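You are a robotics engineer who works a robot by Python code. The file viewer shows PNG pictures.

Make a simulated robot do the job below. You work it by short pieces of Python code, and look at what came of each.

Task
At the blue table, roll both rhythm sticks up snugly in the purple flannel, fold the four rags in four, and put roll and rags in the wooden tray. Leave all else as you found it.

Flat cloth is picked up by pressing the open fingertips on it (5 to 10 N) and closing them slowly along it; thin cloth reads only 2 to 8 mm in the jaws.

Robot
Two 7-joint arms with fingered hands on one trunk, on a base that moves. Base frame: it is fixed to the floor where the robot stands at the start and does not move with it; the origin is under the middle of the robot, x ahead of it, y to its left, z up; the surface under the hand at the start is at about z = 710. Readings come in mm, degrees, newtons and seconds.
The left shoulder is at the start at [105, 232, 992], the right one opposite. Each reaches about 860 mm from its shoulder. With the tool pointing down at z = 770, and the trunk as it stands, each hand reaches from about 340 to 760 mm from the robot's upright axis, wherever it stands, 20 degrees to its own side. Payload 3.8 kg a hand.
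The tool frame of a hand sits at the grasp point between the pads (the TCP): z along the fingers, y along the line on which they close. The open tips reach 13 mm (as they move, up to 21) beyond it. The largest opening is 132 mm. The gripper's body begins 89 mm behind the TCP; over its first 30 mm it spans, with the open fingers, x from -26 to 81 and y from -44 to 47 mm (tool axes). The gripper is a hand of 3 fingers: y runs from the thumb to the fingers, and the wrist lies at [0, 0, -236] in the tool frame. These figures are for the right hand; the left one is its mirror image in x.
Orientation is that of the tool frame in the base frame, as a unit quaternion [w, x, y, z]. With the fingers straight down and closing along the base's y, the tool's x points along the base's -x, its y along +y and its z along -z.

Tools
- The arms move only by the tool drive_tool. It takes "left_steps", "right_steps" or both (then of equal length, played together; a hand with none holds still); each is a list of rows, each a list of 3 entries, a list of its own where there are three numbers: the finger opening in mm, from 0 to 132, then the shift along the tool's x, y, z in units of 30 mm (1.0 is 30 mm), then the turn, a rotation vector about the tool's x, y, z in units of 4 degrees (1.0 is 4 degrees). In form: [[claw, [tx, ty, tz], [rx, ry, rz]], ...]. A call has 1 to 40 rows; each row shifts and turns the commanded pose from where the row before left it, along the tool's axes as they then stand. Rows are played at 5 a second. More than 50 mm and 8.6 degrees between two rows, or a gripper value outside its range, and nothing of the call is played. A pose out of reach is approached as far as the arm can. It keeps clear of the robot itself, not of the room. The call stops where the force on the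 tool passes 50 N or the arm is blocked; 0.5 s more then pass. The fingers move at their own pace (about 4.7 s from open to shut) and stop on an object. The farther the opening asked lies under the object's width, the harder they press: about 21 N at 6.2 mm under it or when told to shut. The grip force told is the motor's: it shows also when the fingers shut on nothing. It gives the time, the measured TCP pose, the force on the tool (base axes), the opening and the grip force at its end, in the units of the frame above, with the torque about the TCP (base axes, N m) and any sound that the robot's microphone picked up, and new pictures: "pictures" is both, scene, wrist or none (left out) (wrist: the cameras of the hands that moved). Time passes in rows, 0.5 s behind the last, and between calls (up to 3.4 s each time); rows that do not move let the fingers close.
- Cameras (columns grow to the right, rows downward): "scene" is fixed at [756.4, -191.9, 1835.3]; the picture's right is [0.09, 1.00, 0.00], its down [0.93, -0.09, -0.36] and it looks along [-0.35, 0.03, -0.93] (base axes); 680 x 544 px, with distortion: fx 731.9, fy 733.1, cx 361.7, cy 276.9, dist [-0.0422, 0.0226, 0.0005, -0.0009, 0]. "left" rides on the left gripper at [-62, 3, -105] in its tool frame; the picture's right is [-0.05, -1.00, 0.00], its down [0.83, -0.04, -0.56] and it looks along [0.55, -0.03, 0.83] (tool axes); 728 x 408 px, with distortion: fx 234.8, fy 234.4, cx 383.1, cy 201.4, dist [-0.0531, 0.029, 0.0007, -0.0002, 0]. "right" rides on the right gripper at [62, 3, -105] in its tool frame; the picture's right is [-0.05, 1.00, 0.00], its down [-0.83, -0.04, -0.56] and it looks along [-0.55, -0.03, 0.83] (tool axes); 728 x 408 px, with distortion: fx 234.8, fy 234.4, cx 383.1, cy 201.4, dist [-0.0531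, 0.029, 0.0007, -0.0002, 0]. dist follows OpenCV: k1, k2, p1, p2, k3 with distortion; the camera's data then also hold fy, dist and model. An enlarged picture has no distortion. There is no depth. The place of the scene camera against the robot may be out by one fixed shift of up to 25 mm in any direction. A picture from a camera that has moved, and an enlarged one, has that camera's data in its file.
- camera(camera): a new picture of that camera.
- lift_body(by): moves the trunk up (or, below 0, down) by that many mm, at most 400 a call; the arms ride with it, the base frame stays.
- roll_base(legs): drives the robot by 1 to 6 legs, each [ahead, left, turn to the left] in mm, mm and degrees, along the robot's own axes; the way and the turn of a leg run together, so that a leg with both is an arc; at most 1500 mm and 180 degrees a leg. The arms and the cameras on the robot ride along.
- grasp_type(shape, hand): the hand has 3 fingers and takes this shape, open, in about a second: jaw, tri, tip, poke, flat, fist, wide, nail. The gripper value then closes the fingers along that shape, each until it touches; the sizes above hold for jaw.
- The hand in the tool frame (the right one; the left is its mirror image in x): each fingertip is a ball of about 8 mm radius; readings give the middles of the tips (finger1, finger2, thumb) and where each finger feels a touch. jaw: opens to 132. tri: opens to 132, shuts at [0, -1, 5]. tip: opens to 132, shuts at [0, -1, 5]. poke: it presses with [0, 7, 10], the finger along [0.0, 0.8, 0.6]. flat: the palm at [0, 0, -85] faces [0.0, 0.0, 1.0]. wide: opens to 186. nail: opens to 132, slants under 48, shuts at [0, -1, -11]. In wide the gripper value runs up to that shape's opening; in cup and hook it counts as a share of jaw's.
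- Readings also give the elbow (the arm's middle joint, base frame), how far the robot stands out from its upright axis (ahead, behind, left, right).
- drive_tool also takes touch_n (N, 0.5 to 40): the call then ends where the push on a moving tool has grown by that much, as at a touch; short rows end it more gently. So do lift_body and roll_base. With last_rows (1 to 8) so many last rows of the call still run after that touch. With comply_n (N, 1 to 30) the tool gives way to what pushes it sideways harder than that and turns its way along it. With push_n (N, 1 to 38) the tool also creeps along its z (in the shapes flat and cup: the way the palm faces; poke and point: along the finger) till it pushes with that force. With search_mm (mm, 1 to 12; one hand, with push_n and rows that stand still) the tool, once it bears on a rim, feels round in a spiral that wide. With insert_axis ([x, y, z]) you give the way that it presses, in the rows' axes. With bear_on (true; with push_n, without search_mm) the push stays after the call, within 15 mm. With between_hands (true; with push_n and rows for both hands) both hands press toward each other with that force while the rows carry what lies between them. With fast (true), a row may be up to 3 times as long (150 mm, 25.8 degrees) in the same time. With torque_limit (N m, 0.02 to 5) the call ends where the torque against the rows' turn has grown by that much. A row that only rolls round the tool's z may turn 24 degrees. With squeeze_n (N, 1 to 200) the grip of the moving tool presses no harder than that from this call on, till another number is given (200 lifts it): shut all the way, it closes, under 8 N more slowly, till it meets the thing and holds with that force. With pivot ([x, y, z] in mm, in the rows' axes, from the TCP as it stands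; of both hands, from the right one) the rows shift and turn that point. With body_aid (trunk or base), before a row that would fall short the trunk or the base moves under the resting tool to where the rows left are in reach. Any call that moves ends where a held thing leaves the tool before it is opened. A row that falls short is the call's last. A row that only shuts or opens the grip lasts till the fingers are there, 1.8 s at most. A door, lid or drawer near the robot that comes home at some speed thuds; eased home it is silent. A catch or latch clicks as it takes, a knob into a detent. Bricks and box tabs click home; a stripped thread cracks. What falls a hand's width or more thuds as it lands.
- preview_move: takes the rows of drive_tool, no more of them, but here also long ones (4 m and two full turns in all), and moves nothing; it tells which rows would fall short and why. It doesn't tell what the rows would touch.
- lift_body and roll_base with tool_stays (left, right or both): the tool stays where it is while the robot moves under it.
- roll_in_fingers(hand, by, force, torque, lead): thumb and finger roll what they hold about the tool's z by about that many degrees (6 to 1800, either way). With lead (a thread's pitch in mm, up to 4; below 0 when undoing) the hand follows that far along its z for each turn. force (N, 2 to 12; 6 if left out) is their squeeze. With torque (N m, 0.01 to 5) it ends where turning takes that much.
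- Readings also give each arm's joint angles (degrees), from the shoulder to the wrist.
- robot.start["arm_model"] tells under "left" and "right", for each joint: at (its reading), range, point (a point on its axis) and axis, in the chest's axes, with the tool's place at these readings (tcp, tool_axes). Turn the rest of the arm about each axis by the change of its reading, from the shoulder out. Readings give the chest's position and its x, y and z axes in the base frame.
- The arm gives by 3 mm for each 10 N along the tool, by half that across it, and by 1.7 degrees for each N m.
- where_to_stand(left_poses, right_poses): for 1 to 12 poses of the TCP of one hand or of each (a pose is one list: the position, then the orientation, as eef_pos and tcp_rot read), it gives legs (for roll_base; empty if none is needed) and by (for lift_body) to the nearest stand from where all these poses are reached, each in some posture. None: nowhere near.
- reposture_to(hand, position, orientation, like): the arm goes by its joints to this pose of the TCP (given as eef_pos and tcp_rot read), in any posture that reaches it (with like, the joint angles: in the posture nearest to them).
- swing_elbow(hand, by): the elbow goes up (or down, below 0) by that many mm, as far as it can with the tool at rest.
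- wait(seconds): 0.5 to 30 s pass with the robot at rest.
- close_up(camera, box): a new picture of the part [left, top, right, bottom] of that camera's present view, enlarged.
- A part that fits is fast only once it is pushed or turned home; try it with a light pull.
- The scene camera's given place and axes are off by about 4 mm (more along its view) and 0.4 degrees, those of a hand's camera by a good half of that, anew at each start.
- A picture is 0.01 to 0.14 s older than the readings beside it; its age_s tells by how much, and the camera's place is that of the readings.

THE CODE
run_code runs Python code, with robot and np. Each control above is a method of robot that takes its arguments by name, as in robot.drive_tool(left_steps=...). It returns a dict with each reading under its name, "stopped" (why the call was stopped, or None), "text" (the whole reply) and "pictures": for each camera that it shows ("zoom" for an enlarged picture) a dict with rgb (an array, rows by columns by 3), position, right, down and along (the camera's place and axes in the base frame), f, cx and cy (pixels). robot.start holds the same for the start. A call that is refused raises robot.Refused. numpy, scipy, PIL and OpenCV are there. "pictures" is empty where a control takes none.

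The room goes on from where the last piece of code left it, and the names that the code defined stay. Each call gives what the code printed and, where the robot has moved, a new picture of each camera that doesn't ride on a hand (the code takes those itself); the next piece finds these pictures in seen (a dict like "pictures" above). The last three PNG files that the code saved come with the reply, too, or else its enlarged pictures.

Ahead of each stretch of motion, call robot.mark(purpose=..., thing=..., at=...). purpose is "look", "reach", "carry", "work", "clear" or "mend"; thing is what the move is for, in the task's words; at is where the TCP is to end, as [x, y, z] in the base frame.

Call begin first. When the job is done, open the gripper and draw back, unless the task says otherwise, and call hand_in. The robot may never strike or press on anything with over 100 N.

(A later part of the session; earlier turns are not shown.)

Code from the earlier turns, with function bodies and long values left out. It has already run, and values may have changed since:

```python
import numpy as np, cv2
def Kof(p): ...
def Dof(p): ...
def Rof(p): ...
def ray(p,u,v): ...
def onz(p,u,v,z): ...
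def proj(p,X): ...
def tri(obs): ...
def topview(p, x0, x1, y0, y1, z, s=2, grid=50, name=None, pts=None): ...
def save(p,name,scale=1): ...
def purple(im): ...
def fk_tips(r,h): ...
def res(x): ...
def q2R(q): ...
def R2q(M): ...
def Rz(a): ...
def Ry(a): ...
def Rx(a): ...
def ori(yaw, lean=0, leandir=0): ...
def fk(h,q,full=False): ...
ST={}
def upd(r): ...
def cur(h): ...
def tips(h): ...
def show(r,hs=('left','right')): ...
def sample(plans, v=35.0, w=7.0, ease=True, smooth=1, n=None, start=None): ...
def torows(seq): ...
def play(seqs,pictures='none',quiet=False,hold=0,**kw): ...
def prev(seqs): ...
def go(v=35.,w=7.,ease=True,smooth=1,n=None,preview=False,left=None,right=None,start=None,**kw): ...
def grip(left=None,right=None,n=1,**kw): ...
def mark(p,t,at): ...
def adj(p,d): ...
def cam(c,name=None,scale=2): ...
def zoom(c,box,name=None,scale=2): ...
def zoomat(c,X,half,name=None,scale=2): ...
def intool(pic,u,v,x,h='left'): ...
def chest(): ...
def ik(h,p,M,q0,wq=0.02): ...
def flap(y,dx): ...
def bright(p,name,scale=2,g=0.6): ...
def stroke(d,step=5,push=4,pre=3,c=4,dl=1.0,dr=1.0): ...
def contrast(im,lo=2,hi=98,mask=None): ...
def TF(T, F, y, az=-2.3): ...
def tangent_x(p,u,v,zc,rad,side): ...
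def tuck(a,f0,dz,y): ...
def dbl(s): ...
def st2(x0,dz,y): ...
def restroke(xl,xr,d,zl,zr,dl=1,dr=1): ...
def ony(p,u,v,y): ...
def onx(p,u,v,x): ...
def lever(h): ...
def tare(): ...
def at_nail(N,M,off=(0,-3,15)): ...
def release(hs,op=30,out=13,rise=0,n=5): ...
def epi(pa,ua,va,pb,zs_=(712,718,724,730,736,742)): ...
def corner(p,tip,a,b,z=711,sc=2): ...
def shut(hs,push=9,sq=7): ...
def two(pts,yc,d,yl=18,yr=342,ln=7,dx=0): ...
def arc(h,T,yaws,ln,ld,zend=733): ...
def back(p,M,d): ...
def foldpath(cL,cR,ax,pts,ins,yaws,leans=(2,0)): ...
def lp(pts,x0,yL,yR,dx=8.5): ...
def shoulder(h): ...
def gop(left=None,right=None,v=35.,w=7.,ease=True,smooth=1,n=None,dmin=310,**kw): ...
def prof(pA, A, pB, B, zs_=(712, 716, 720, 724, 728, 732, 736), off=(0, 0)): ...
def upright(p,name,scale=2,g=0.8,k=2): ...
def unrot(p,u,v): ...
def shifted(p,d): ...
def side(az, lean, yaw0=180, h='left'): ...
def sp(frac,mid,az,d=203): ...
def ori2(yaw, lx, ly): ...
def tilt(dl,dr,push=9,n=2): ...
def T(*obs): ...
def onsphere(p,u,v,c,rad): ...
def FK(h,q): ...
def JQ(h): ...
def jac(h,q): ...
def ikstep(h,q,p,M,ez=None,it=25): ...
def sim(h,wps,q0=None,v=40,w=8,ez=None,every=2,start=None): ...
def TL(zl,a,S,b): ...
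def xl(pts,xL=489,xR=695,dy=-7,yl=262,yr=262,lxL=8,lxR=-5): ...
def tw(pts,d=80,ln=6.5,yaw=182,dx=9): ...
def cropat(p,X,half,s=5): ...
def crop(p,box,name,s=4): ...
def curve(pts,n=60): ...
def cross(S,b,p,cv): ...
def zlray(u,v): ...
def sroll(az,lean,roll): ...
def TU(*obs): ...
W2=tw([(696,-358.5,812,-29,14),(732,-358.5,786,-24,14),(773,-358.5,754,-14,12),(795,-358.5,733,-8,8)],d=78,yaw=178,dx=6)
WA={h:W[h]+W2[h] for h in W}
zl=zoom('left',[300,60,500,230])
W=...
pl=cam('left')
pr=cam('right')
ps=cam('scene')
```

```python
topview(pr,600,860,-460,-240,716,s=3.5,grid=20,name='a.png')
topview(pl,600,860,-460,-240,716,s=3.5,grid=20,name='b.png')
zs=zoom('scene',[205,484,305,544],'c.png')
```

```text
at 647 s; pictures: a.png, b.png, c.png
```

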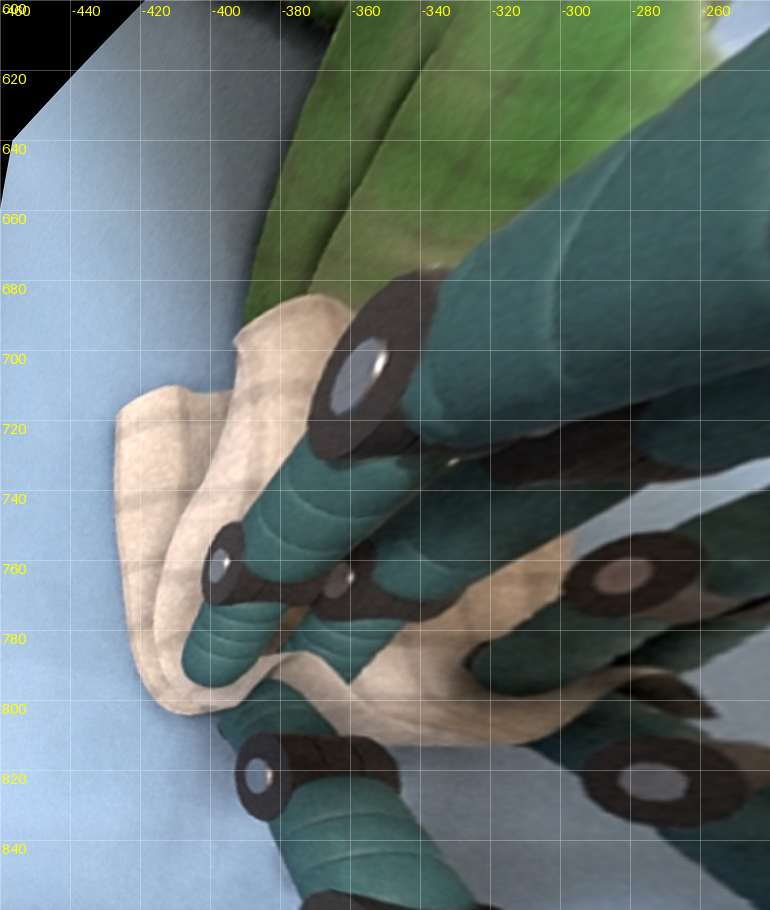

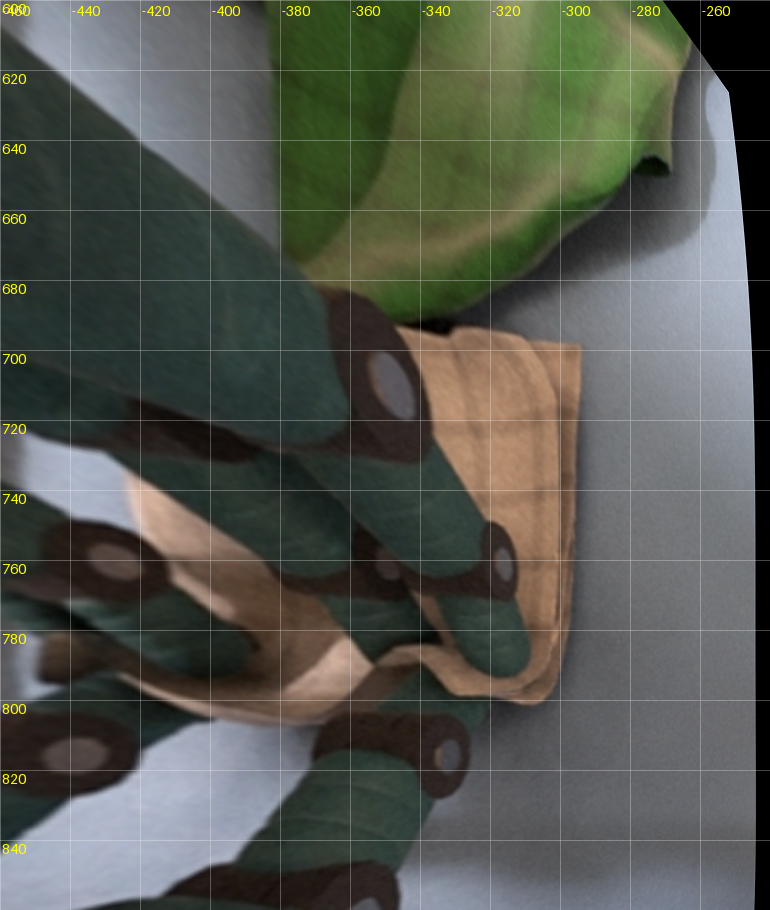

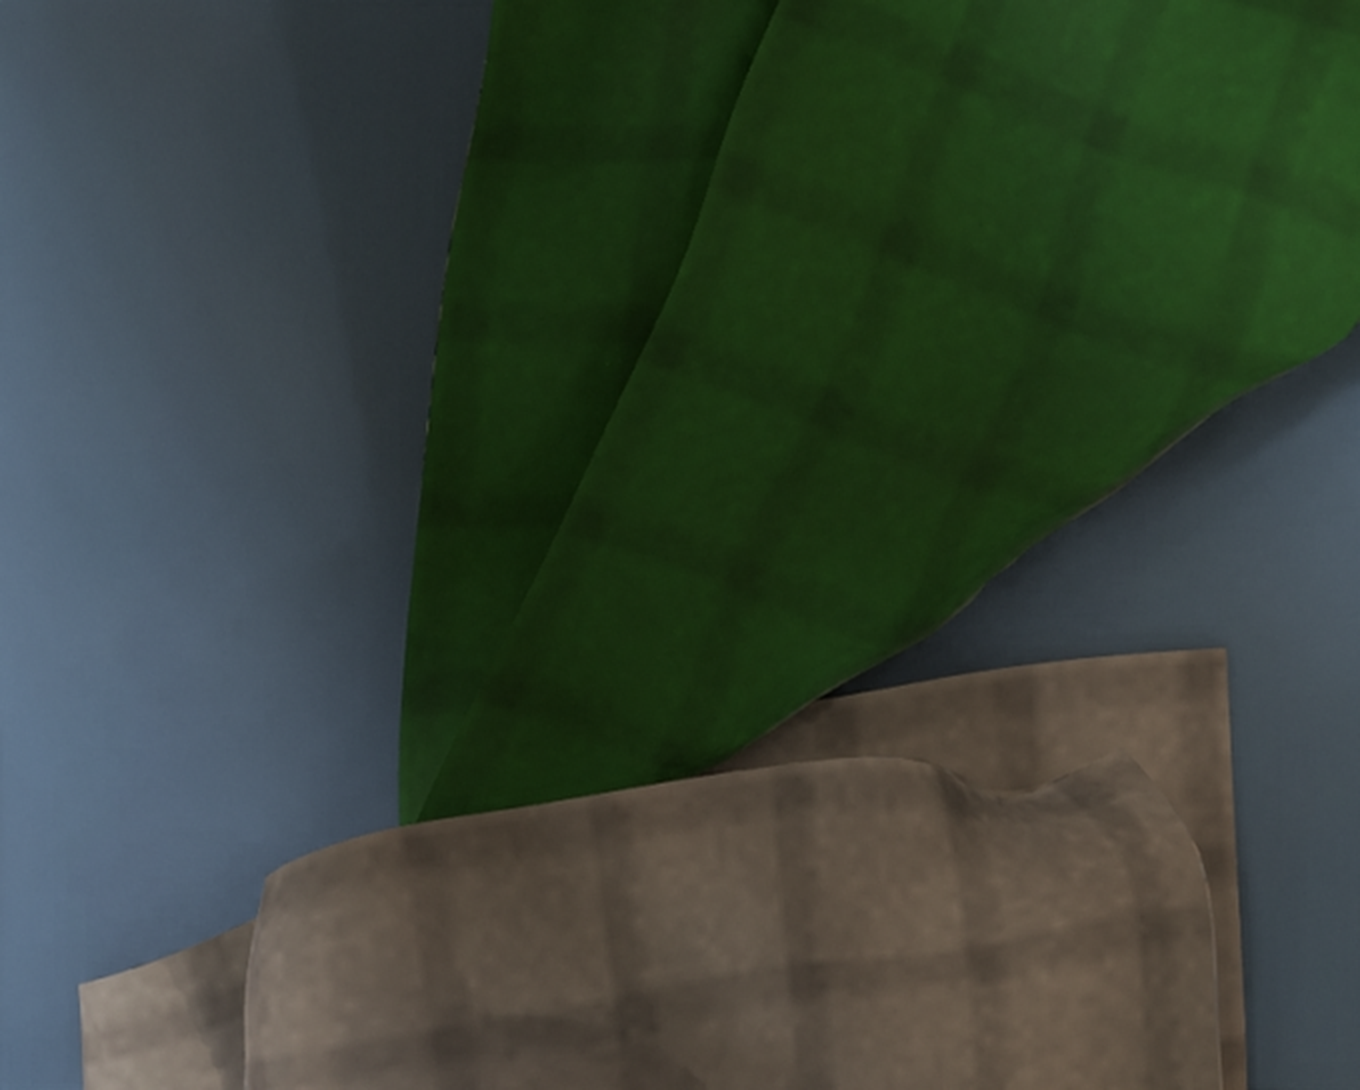

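```python
zs=zoom('scene',[185,380,345,544]); bright(zs,'a.png',2,0.55)
zl=zoom('left',[60,30,280,280]); upright(zl,'b.png',g=0.7)
zr=zoom('right',[500,90,728,290]); bright(zr,'c.png',2,0.8)
```

```text
at 647 s; pictures: a.png, b.png, c.png
```

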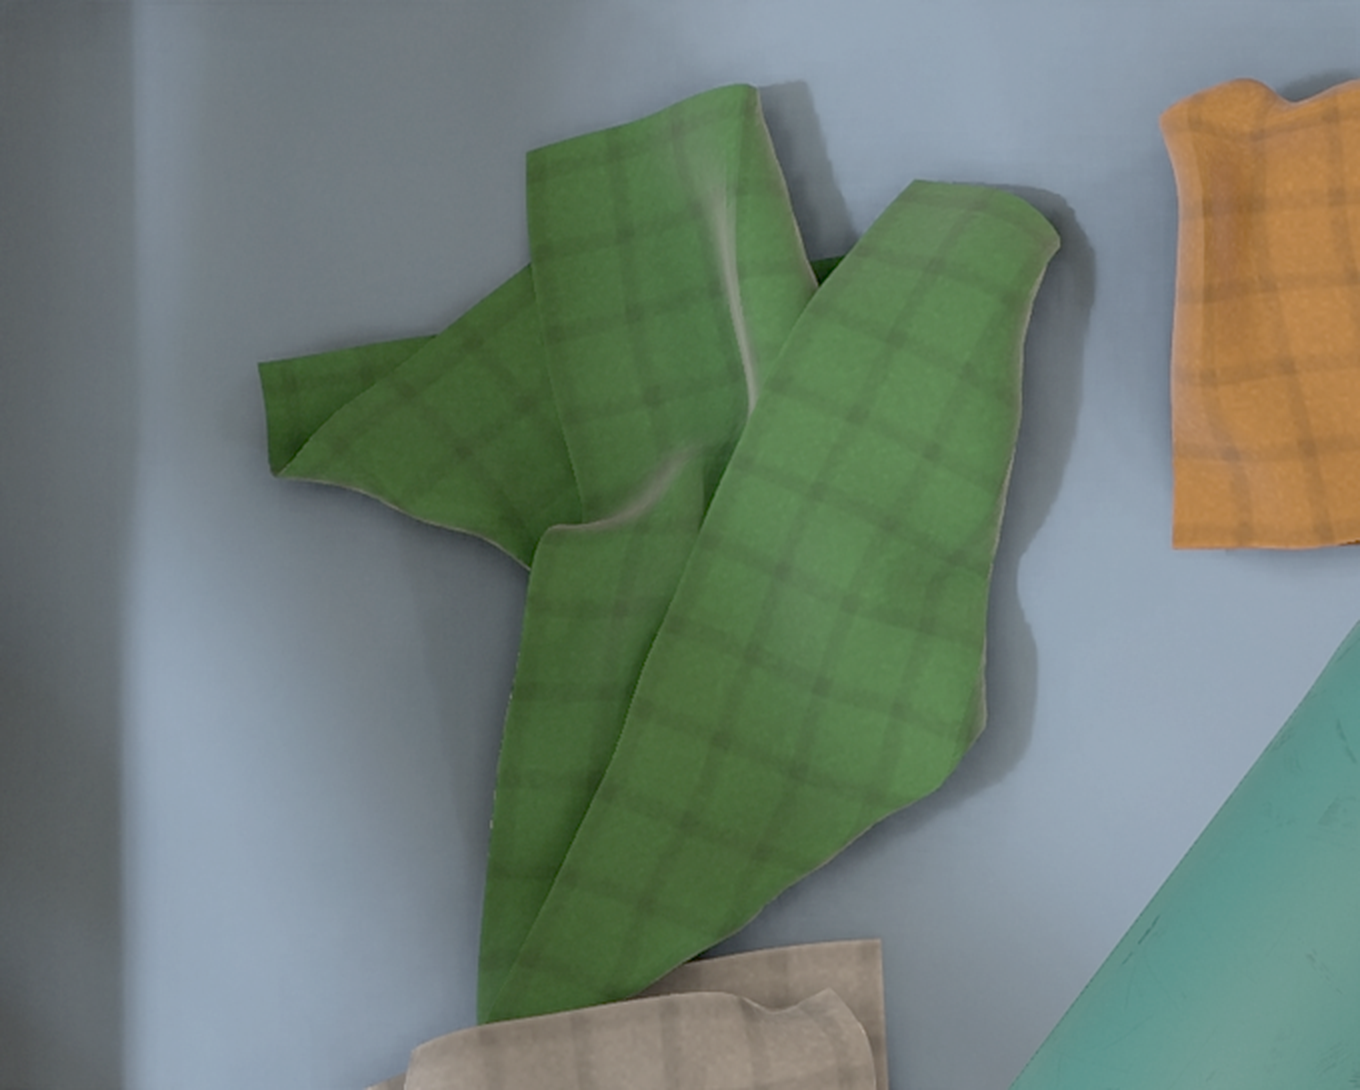

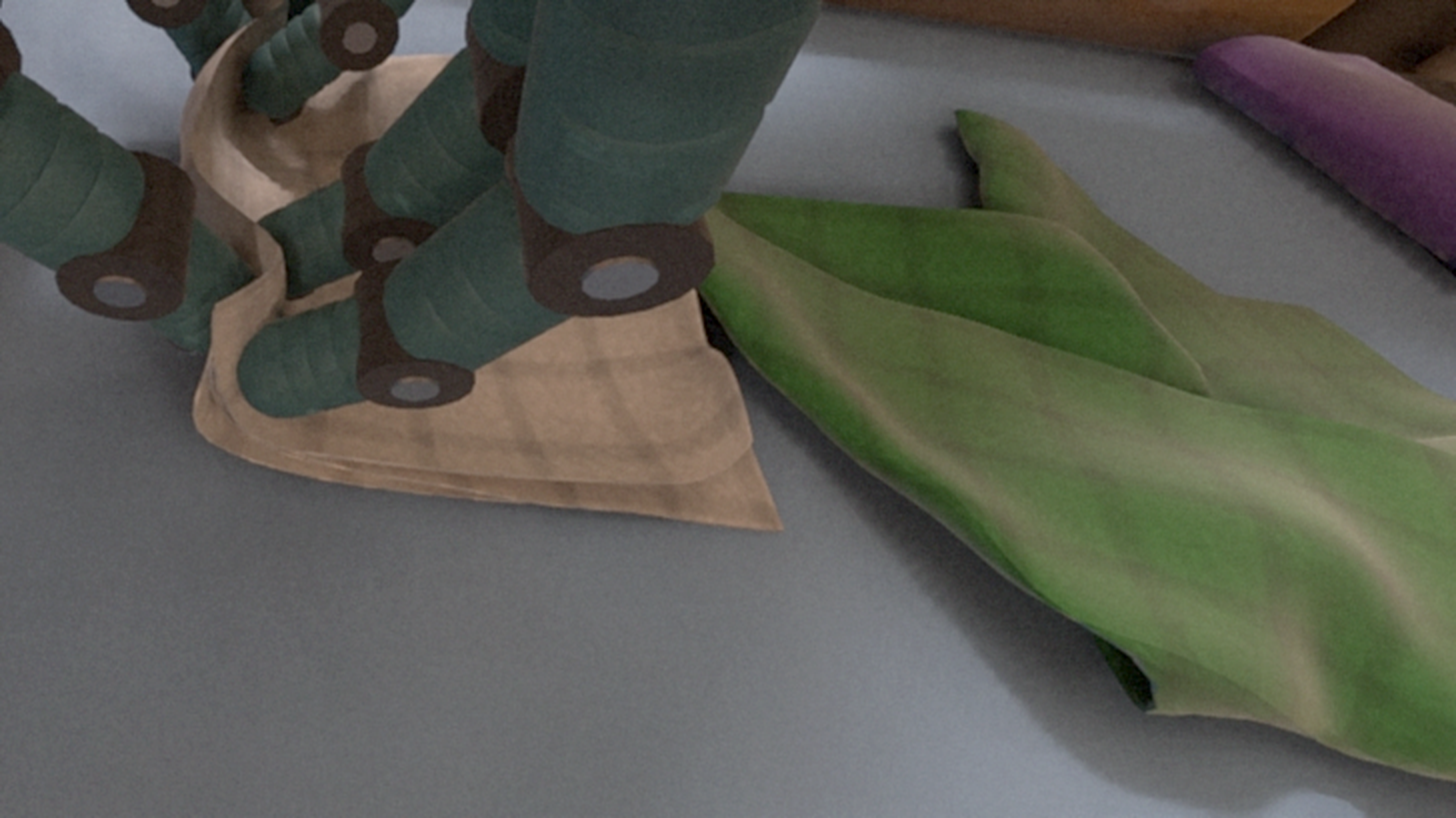

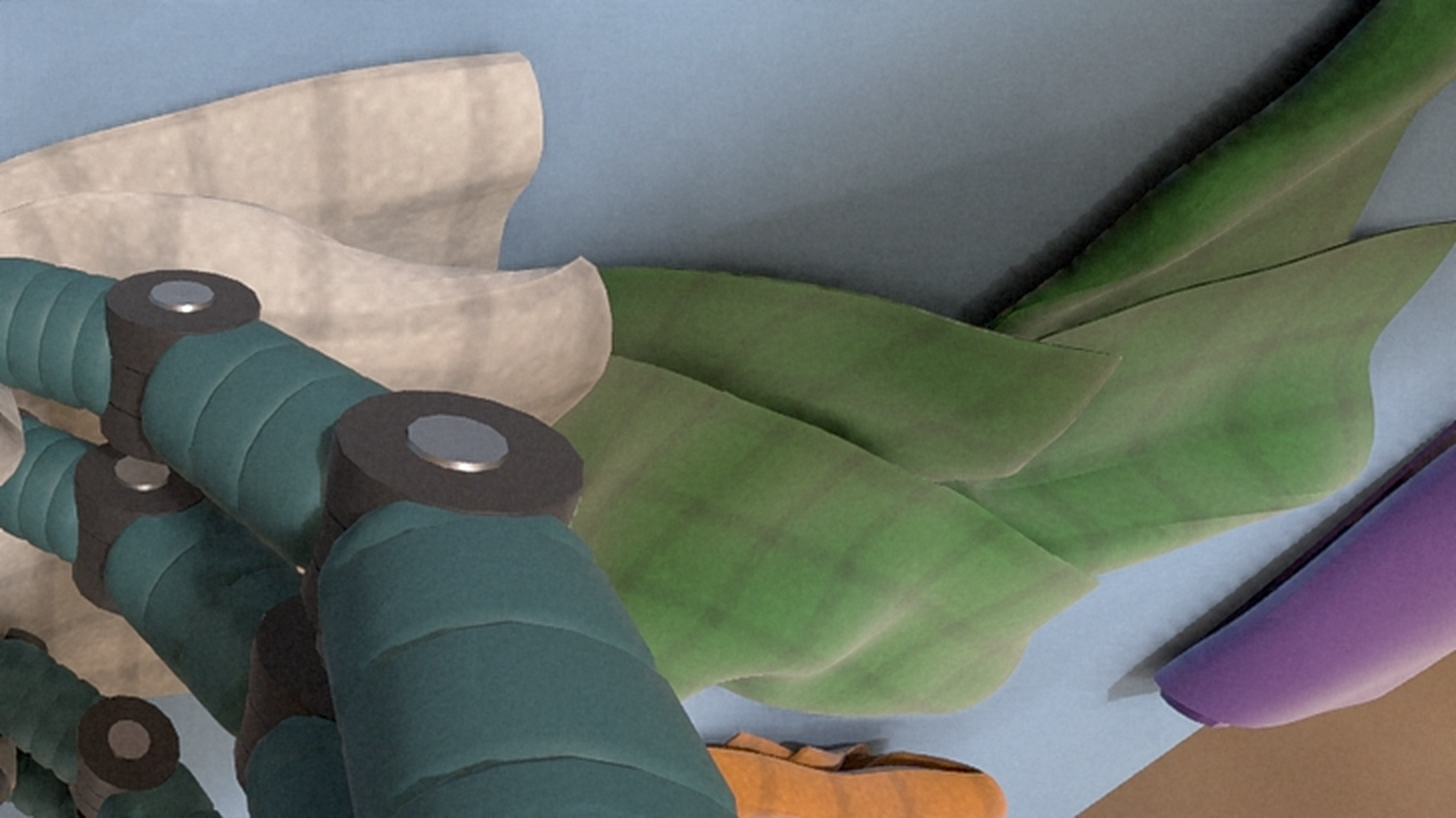

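```python
print('B',T((zs,915,180),(zr,1098,578)))
print('bump',T((zs,548,528),(zr,1120,355)))
print('A fold',T((zs,750,86),(zr,1365,470)))
print('loop',T((zs,1058,240),(zr,1000,690)))
print('A',T((ps,485,806),(pr,1456,232)))
for n,uv in dict(A=(528,152),Gd=(260,365),fold=(275,475),link=(490,1030)).items(): print(n,onz(zs,uv[0]/2,uv[1]/2,714).round())
print('roll far side',[onz(ps,u/2,v/2,715).round() for u,v in[(340,748),(480,730),(600,716),(672,712)]])
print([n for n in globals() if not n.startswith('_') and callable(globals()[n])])
```

```text
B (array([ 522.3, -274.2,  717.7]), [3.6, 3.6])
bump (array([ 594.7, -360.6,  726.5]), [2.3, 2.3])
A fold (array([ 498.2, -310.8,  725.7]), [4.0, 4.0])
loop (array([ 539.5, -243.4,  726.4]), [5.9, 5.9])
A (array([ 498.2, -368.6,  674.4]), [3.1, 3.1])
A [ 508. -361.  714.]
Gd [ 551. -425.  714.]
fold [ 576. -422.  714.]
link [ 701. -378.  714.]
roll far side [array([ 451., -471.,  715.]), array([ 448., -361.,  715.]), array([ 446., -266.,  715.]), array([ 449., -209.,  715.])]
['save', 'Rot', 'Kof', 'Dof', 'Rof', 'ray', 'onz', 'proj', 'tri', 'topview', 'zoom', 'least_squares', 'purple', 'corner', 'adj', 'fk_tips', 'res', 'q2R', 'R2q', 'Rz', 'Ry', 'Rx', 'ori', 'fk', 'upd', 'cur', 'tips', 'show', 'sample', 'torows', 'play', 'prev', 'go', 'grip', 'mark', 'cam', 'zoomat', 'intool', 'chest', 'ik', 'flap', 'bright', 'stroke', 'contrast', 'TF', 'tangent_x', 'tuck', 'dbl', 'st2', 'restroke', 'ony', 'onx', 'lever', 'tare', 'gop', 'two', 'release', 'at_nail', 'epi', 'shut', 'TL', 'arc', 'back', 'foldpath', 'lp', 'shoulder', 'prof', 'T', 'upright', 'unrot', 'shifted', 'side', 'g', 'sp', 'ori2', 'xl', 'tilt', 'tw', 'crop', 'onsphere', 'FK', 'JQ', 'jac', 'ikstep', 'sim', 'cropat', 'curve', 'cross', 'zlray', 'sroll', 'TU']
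at 647 s; pictures: none, as the robot has not moved
```

```python
p,M=cur('left')
def tp(u,v,xp):
    uu,vv=unrot(pl,u,v); d=ray(pl,uu,vv); 
    o=np.array(pl['position']); 
    if isinstance(d,tuple): o,d=d
    ot=M.T@(o-p); dt=M.T@d; s=(xp-ot[0])/dt[0]; return (ot+s*dt).round(1)
print('closed: distal',tp(793,495,-22),'edge',tp(830,490,-22),'knuckle',tp(920,426,-23),'edge',tp(978,412,-23))
print('closed thumb: distal',tp(605,435,-10),'knuckle',tp(468,355,-11),'edge',tp(415,340,-11))
print('open50: distal',tp(905,495,-22),'knuckle',tp(1030,412,-23),'edge',tp(1095,392,-23),' thumb',tp(505,425,-10),tp(360,328,-11))
print('open22: distal',tp(846,497,-22),'knuckle',tp(973,421,-23),' thumb',tp(550,430,-10),tp(410,345,-11))
import linecache
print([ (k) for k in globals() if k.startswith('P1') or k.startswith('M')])
```

```text
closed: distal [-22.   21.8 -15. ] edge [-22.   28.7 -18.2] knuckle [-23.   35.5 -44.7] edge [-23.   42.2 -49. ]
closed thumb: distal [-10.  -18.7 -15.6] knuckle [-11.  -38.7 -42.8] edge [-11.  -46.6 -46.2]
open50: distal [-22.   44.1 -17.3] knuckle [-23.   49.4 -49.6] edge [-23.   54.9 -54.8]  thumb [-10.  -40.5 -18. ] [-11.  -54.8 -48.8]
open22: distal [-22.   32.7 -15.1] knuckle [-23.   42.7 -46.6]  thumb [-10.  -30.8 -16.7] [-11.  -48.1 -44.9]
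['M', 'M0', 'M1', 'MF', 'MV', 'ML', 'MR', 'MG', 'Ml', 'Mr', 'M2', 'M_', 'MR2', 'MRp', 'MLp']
at 647 s; pictures: none, as the robot has not moved
```

```python
L=[((795,-319,770),ori2(178,-6,-6.5),18,14),((760,-305,805),ori2(178,0,-6),22,30),((620,-275,805),ori2(174,16,-3),26,40),((516,-264,772),ori(170,26,350),26,25)]
R=[((802,-399,771),ori2(178,-6,6.5),18,14),((770,-410,808),ori2(178,0,6),22,30),((650,-435,825),ori2(180,10,6),24,40),((545,-450,830),ori2(182,18,4),24,25)]
sim('left',L,every=4); sim('right',R,every=4)
go(left=L,right=R,preview=True)
mark('clear','white rag',[760,-305,805])
r=grip(left=18,right=18,n=1)
mark('reach','green rag corner',[516,-264,772])
r=gop(left=L,right=R,v=35,w=7)
print(ST['left_elbow'],ST['right_elbow'])
pl=cam('left'); upright(pl,'a.png')
pr=cam('right'); bright(pr,'b.png',2,0.8)
ps=cam('scene'); bright(ps,'c.png',2)
```

```text
0 [ 121   30  -79   48  103  -88 -138] elbow [ 595. -106.  982.] margin 27 j 6
4 [ 124   38  -78   65  101  -87 -129] elbow [ 592.  -65. 1015.] margin 27 j 6
8 [128  57 -80 117  88 -82 -95] elbow [ 562.   29. 1053.] margin 26 j 4
12 [128  56 -83 145  73 -87 -69] elbow [ 565.   23. 1054.] margin -1 j 4
14 [128  51 -85 153  67 -91 -59] elbow [ 575.   -2. 1046.] margin -8 j 4
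0 [119  38 -78  54 -78  88  44] elbow [ 594. -604.  983.] margin 26 j 6
4 [122  46 -77  70 -79  88  53] elbow [ 586. -642. 1016.] margin 26 j 6
8 [124  68 -75 119 -87  82  80] elbow [ 534. -745. 1051.] margin 25 j 4
12 [128  72 -74 144 -91  85 100] elbow [ 516. -762. 1071.] margin 0 j 4
13 [129  72 -73 147 -91  85 104] elbow [ 516. -761. 1074.] margin -3 j 4
preview: left hand would fall short: row 12, 13, 14 (row 12: joint 4 at its end (1 is at the shoulder); short by 6.0 mm and 1.0 degrees; the last pose is in reach with the trunk moved by 100.0 mm; with body_aid the robot looks for a place from which the rows are in reach)
right hand would fall short: row 14 (row 14: joint 4 at its end (1 is at the shoulder); short by 12.0 mm and 1.0 degrees; another posture of the arm reaches the last pose; with body_aid the robot looks for a place from which the rows are in reach)
left fingertips at the last pose, as now bent (base frame): [[514.0, -251.0, 765.0], [511.0, -275.0, 764.0], [523.0, -265.0, 771.0]]
right fingertips at the last pose, as now bent (base frame): [[539.0, -462.0, 823.0], [541.0, -438.0, 823.0], [553.0, -450.0, 828.0]]
t 647.5 stopped: None
  left [ 793.8 -320.3  734. ] yaw 177.3 z [-0.14 -0.11 -0.98] F [0.5, -0.6, 0.1] gap 19.0 gf 0.1 q [121, 30, -79, 48, 102, -88, -138]
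  right [ 800.1 -397.7  735.4] yaw 178.2 z [-0.14  0.12 -0.98] F [-0.1, -0.6, 0.3] gap 19.2 gf 0.1 q [119, 38, -78, 54, -78, 88, 44]
  | left_mean force: [0.51, -0.61, 0.31]
  | right_mean force: [-0.02, -0.46, 0.61]
  | left joints allow a turn about the tool's z of: [30.0, -320.0]
  | right joints allow a turn about the tool's z of: [130.0, -210.0]
  | stops so far: 2
NOT PLAYED: wrist near shoulder left [630. 629. 625. 618. 596. 561. 514. 463. 412. 368. 335. 307. 279. 255.
 240.]
Traceback (most recent call last):
  File "code341", line 8, in <module>
    r=gop(left=L,right=R,v=35,w=7)
  File "code136", line 9, in gop
    if d[1:].min()<min(dmin,d[0]-0.5): print('NOT PLAYED: wrist near shoulder',h,d.round()); raise SystemExit
                                                                                             ^^^^^^^^^^^^^^^^
SystemExit
at 648 s; pictures: scene
```

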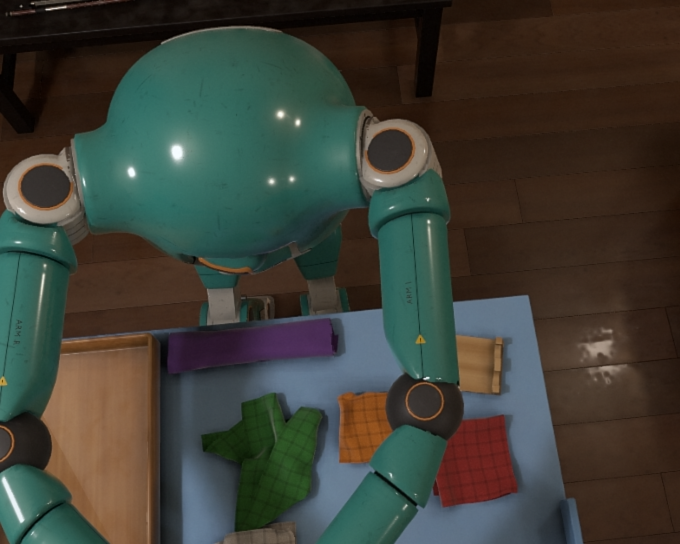

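```python
mark('clear','white rag',[794,-320,874])
r=upd(robot.lift_body(by=140)); show(r)
print(ST['chest position'],ST['chest axes'],shoulder('left'),shoulder('right'))
pl=cam('left'); upright(pl,'a.png')
pr=cam('right'); bright(pr,'b.png',2,0.8)
```

```text
t 649.8 stopped: None
  left [ 793.2 -320.3  872.2] yaw 177.3 z [-0.15 -0.12 -0.98] F [0.5, -0.4, 0.1] gap 18.6 gf 0.1 q [107, 10, -41, 16, 66, -97, -156]
  right [ 800.5 -397.7  874. ] yaw 178.2 z [-0.13  0.12 -0.98] F [0.2, -0.7, 0.0] gap 19.6 gf 0.0 q [108, 25, -76, 33, -79, 90, 33]
  | stops so far: 2
[192.2, -331.9, 1123.4] [[0.9348, 0.0016, -0.3552], [-0.0018, 1.0, -0.0001], [0.3552, 0.0007, 0.9348]] [ 198.1346   -91.28842 1128.87266] [ 199.00076 -572.48842 1128.92078]
at 650 s; pictures: scene, a.png, b.png
```

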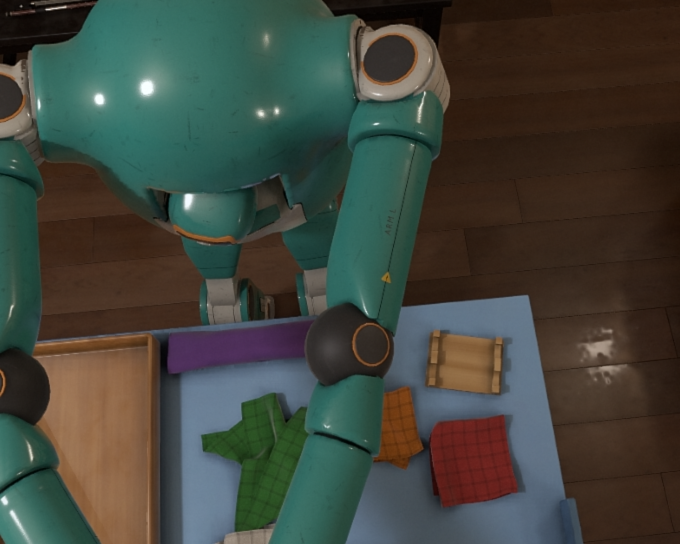

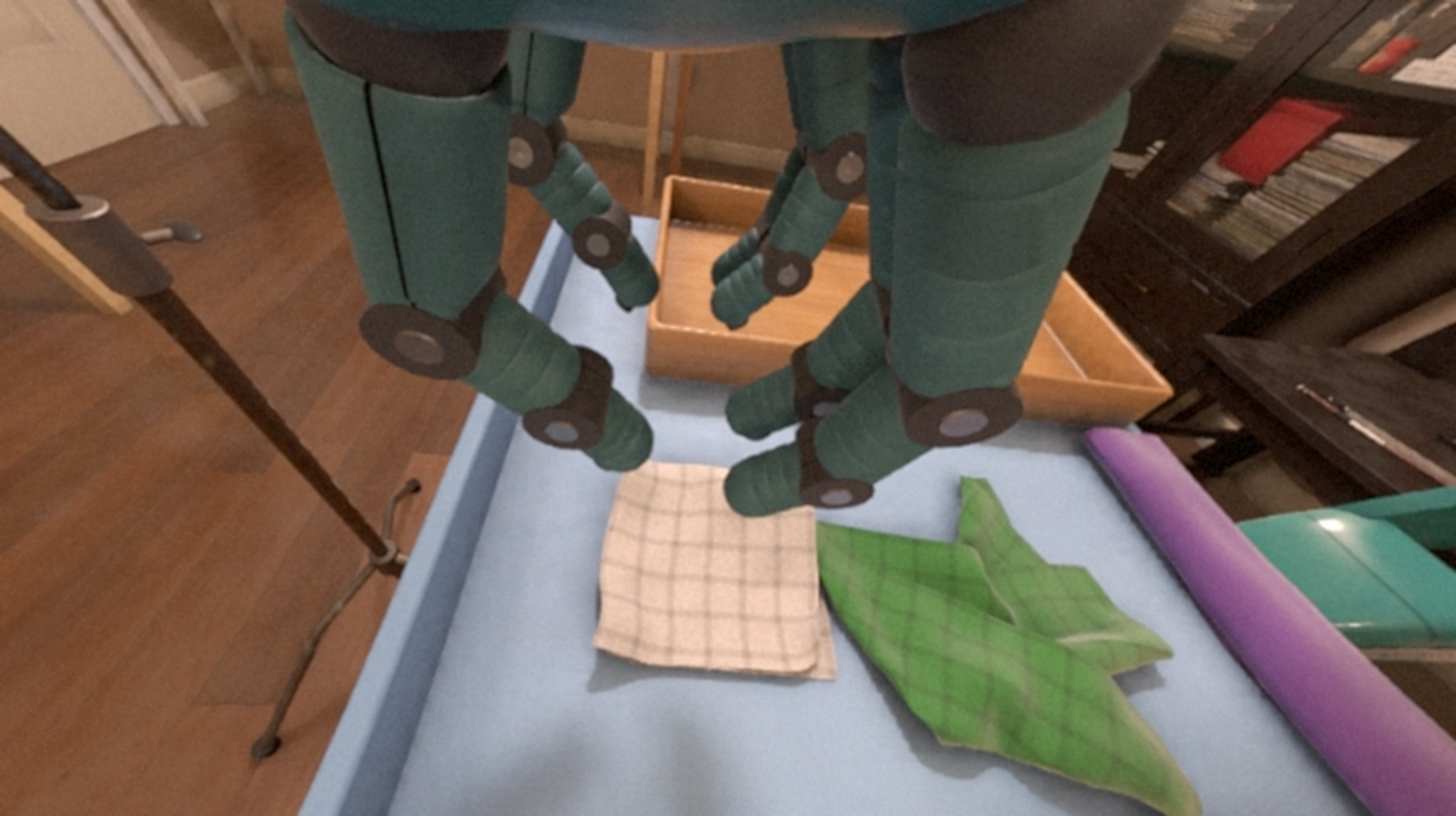

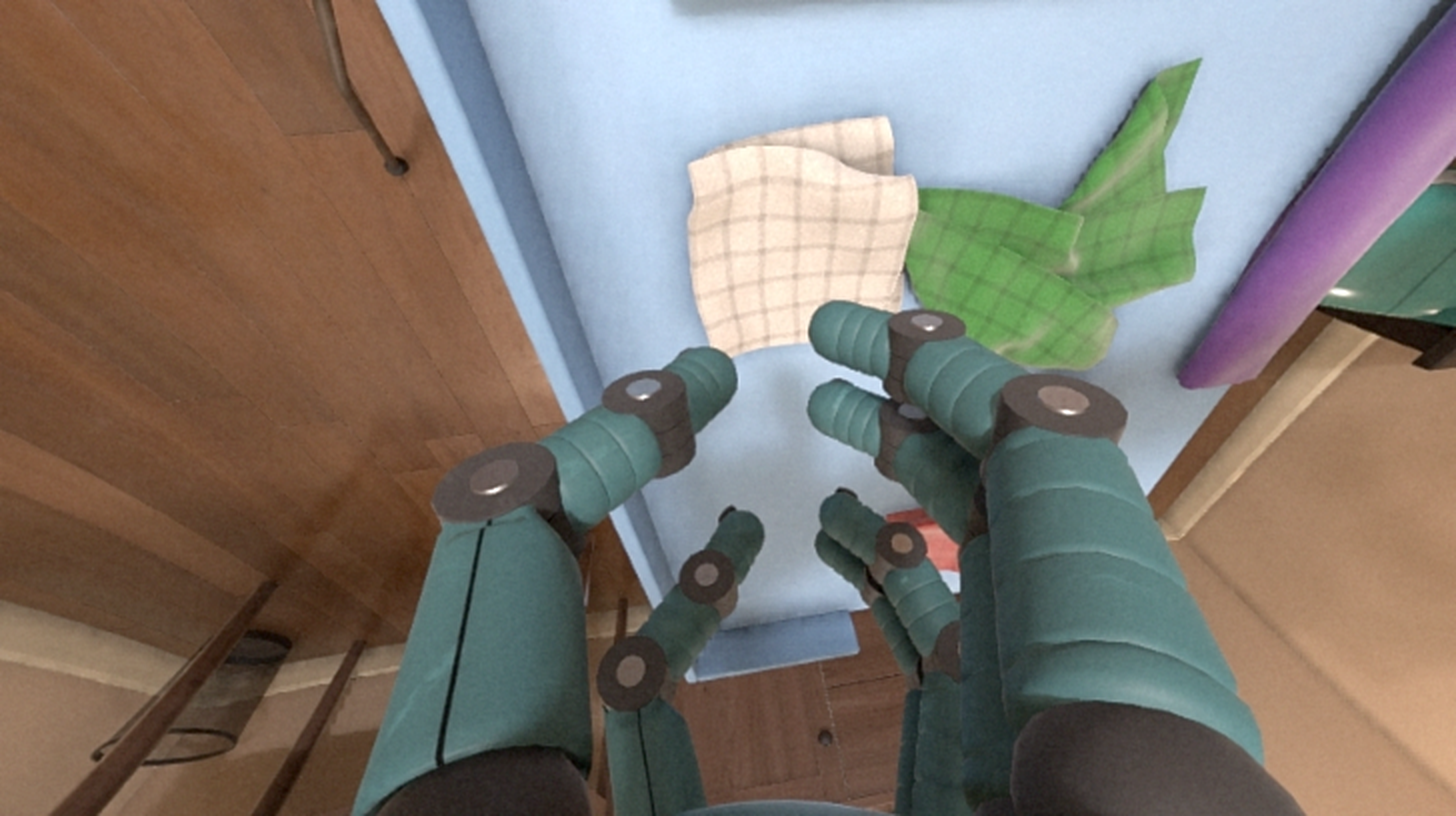

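```python
PWL,PWR=pl,pr
L=[((700,-295,850),ori2(176,6,-5),22,35),((590,-272,810),ori2(173,18,-3),26,40),((516,-264,772),ori(170,26,350),26,25)]
R=[((715,-420,860),ori2(179,3,6),22,35),((620,-440,845),ori2(180,10,6),24,40),((560,-450,838),ori2(182,16,4),24,25)]
sim('left',L,every=2); sim('right',R,every=2)
go(left=L,right=R,preview=True)
```

```text
0 [ 106   10  -41   16   66  -97 -156] elbow [ 548. -187. 1110.] margin 14 j 4
2 [  88   24  -41   66   64 -103 -133] elbow [ 544.  -81. 1028.] margin 12 j 6
4 [  77   31  -43   96   58 -104 -119] elbow [518. -24. 984.] margin 11 j 6
6 [  69   35  -47  117   49 -105 -110] elbow [489.  10. 953.] margin 9 j 6
8 [  63   37  -54  130   38 -106 -104] elbow [464.  29. 930.] margin 9 j 6
10 [  59   38  -61  137   28 -106 -100] elbow [443.  40. 914.] margin 7 j 4
11 [  57   38  -64  139   24 -106  -99] elbow [436.  42. 908.] margin 5 j 4
0 [107  25 -76  33 -79  90  33] elbow [ 562. -552. 1121.] margin 24 j 6
2 [103  42 -77  71 -83  81  52] elbow [ 552. -648. 1126.] margin 33 j 6
4 [101  54 -79 100 -93  74  69] elbow [ 528. -712. 1133.] margin 40 j 6
6 [  99   61  -81  121 -104   72   84] elbow [ 507. -748. 1136.] margin 23 j 4
8 [  98   63  -84  133 -114   75   95] elbow [ 501. -756. 1133.] margin 10 j 4
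9 [  97   63  -84  137 -117   77   99] elbow [ 501. -757. 1131.] margin 7 j 4
preview: every row is in reach
left fingertips at the last pose, as now bent (base frame): [[506.0, -249.0, 761.0], [502.0, -272.0, 761.0], [535.0, -266.0, 778.0]]
right fingertips at the last pose, as now bent (base frame): [[546.0, -463.0, 831.0], [544.0, -439.0, 832.0], [578.0, -450.0, 842.0]]
at 650 s; pictures: scene
```

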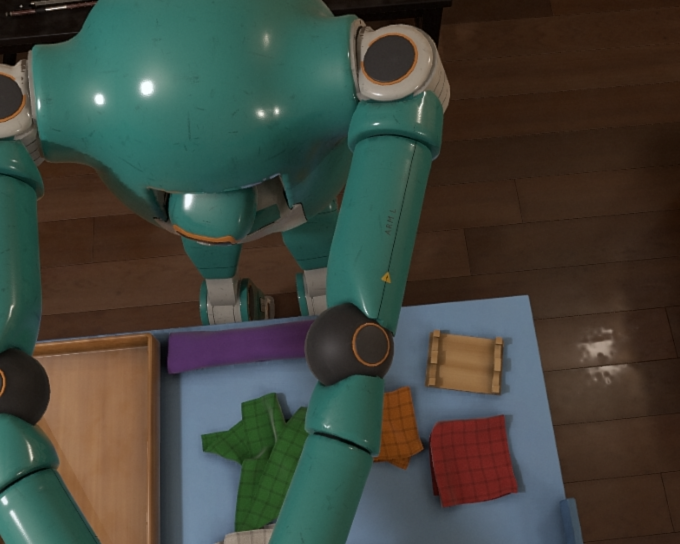

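```python
mark('reach','green rag corner',[520,-266,764])
r=upd(robot.swing_elbow(hand='left',by=22)); show(r,['left']); print(ST['left_elbow'])
L=[((700,-295,850),ori2(176,6,-5),22,35),((592,-272,805),ori2(173,16,-3),26,40),((520,-266,764),ori(170,23,350),26,25)]
R=[((715,-420,860),ori2(179,3,6),22,35),((630,-440,842),ori2(180,7,6),24,40),((570,-455,832),ori2(182,10,6),24,25)]
q=sim('left',L,every=3); sim('right',R,every=3)
```

```text
t 652.1 stopped: None
  left [ 793.5 -319.6  873.9] yaw 177.4 z [-0.14 -0.11 -0.98] F [0.5, -0.7, 0.0] gap 18.6 gf 0.1 q [115, 12, -111, 16, 136, -87, -158]
  | stops so far: 2
[547.9, -189.2, 1128.0]
0 [ 115   12 -111   15  136  -87 -158] elbow [ 548. -190. 1127.] margin 13 j 4
3 [ 130   36 -121   83  123  -50 -127] elbow [ 543.  -79. 1242.] margin 26 j 3
6 [ 146   27 -142  115   87  -21  -78] elbow [ 509. -137. 1311.] margin 5 j 3
9 [ 137   28 -135  131   46  -43  -40] elbow [ 534. -124. 1264.] margin 12 j 3
11 [ 131   25 -133  135   38  -54  -32] elbow [ 545. -132. 1231.] margin 8 j 4
0 [108  25 -76  32 -79  91  32] elbow [ 561. -549. 1121.] margin 24 j 6
3 [102  48 -78  86 -88  77  60] elbow [ 541. -683. 1129.] margin 37 j 6
6 [  99   60  -80  116 -100   72   80] elbow [ 509. -745. 1132.] margin 27 j 4
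9 [  96   65  -82  131 -109   72   89] elbow [ 492. -768. 1130.] margin 12 j 4
at 652 s; pictures: scene
```

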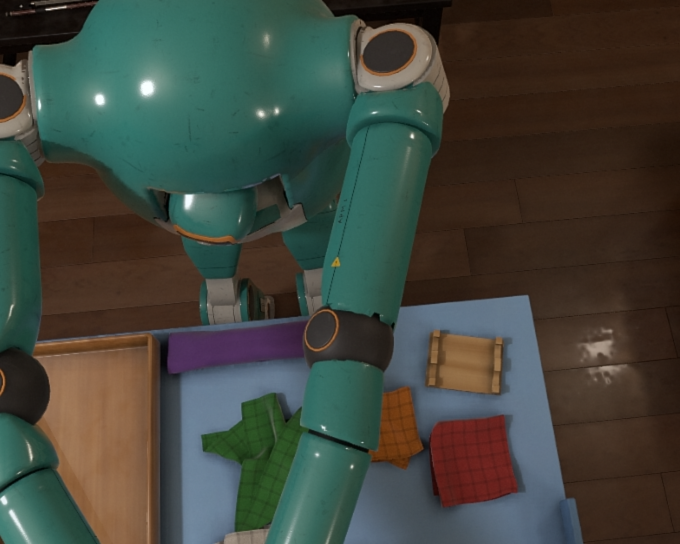

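```python
r=upd(robot.swing_elbow(hand='left',by=-8)); show(r,['left']); print(ST['left_elbow'])
q=sim('left',L,every=3)
if -100<JQ('left')[2]<-58:
    r=gop(left=L,right=R,v=35,w=7)
    print(ST['left_elbow'],ST['right_elbow'])
    pl=cam('left'); upright(pl,'a.png')
    pr=cam('right'); bright(pr,'b.png',2,0.8)
    ps=cam('scene'); bright(ps,'c.png',2)
```

```text
t 652.8 stopped: None
  left [ 793.4 -319.4  873.8] yaw 177.4 z [-0.14 -0.11 -0.98] F [0.5, -0.8, 0.0] gap 18.6 gf 0.0 q [115, 12, -111, 16, 136, -87, -158]
  | stops so far: 2
[548.1, -188.2, 1127.8]
0 [ 115   12 -111   16  136  -87 -158] elbow [ 548. -189. 1128.] margin 13 j 4
3 [ 130   36 -121   83  123  -50 -127] elbow [ 543.  -79. 1242.] margin 26 j 3
6 [ 146   28 -142  115   87  -22  -78] elbow [ 509. -136. 1310.] margin 5 j 3
9 [ 137   28 -135  131   46  -43  -40] elbow [ 534. -124. 1264.] margin 12 j 3
11 [ 131   26 -133  135   38  -54  -32] elbow [ 545. -132. 1231.] margin 8 j 4
at 653 s; pictures: scene
```

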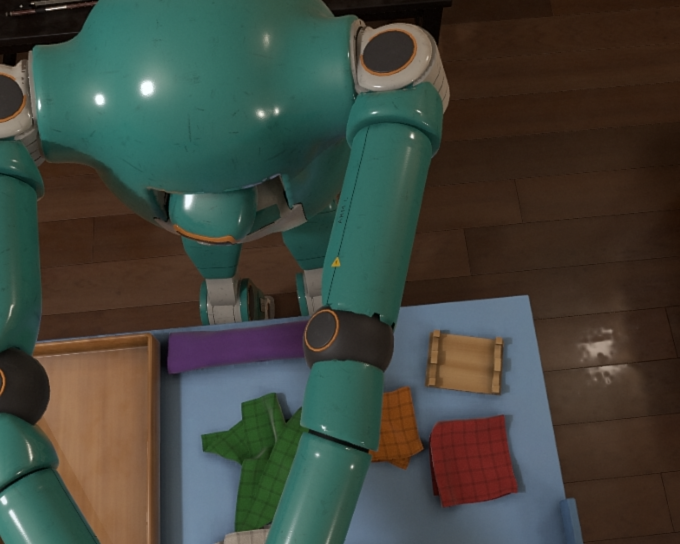

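```python
pT=np.array([560,-268,800.]); MT=ori(171,18,350)
q=np.array([105,58,-80,125,70,-70,-85.])
for i in range(30): q,el=ikstep('left',q,pT,MT,ez=1085)
print(q.round(),el.round())
mark('reach','green rag corner',[570,-455,832])
r=gop(right=R,v=35,w=7)
mark('reach','green rag corner',pT.tolist())
r=upd(robot.reposture_to(hand='left',position=pT.tolist(),orientation=list(R2q(MT)),like=q.tolist())); show(r)
print(ST['left_elbow'],ST['right_elbow'])
pl=cam('left'); upright(pl,'a.png')
pr=cam('right'); bright(pr,'b.png',2,0.8)
ps=cam('scene'); bright(ps,'c.png',2)
```

```text
[ 94.  49. -86. 130.  55. -82. -82.] [ 530.   35. 1085.]
t 655.3 stopped: None
  right [ 570.3 -456.3  832.6] yaw -178.6 z [ 0.18  0.1  -0.98] F [0.1, -0.4, 0.4] gap 24.7 gf 0.0 q [96, 65, -82, 131, -109, 72, 89]
  | right joints allow a turn about the tool's z of: [90.0, -270.0]
  | stops so far: 2
t 659.1 stopped: None
  left [ 559.7 -268.3  800.4] yaw 171.2 z [ 0.31 -0.05 -0.95] F [0.2, -0.7, 0.1] gap 18.6 gf 0.0 q [94, 49, -85, 130, 55, -82, -82]
  right [ 570.4 -456.1  832.6] yaw -178.5 z [ 0.18  0.1  -0.98] F [0.0, -0.7, 0.3] gap 24.7 gf 0.1 q [96, 65, -82, 131, -109, 72, 89]
  | stops so far: 2
[529.8, 34.1, 1082.9] [491.1, -770.0, 1129.1]
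at 659 s; pictures: scene, a.png, b.png, c.png
```

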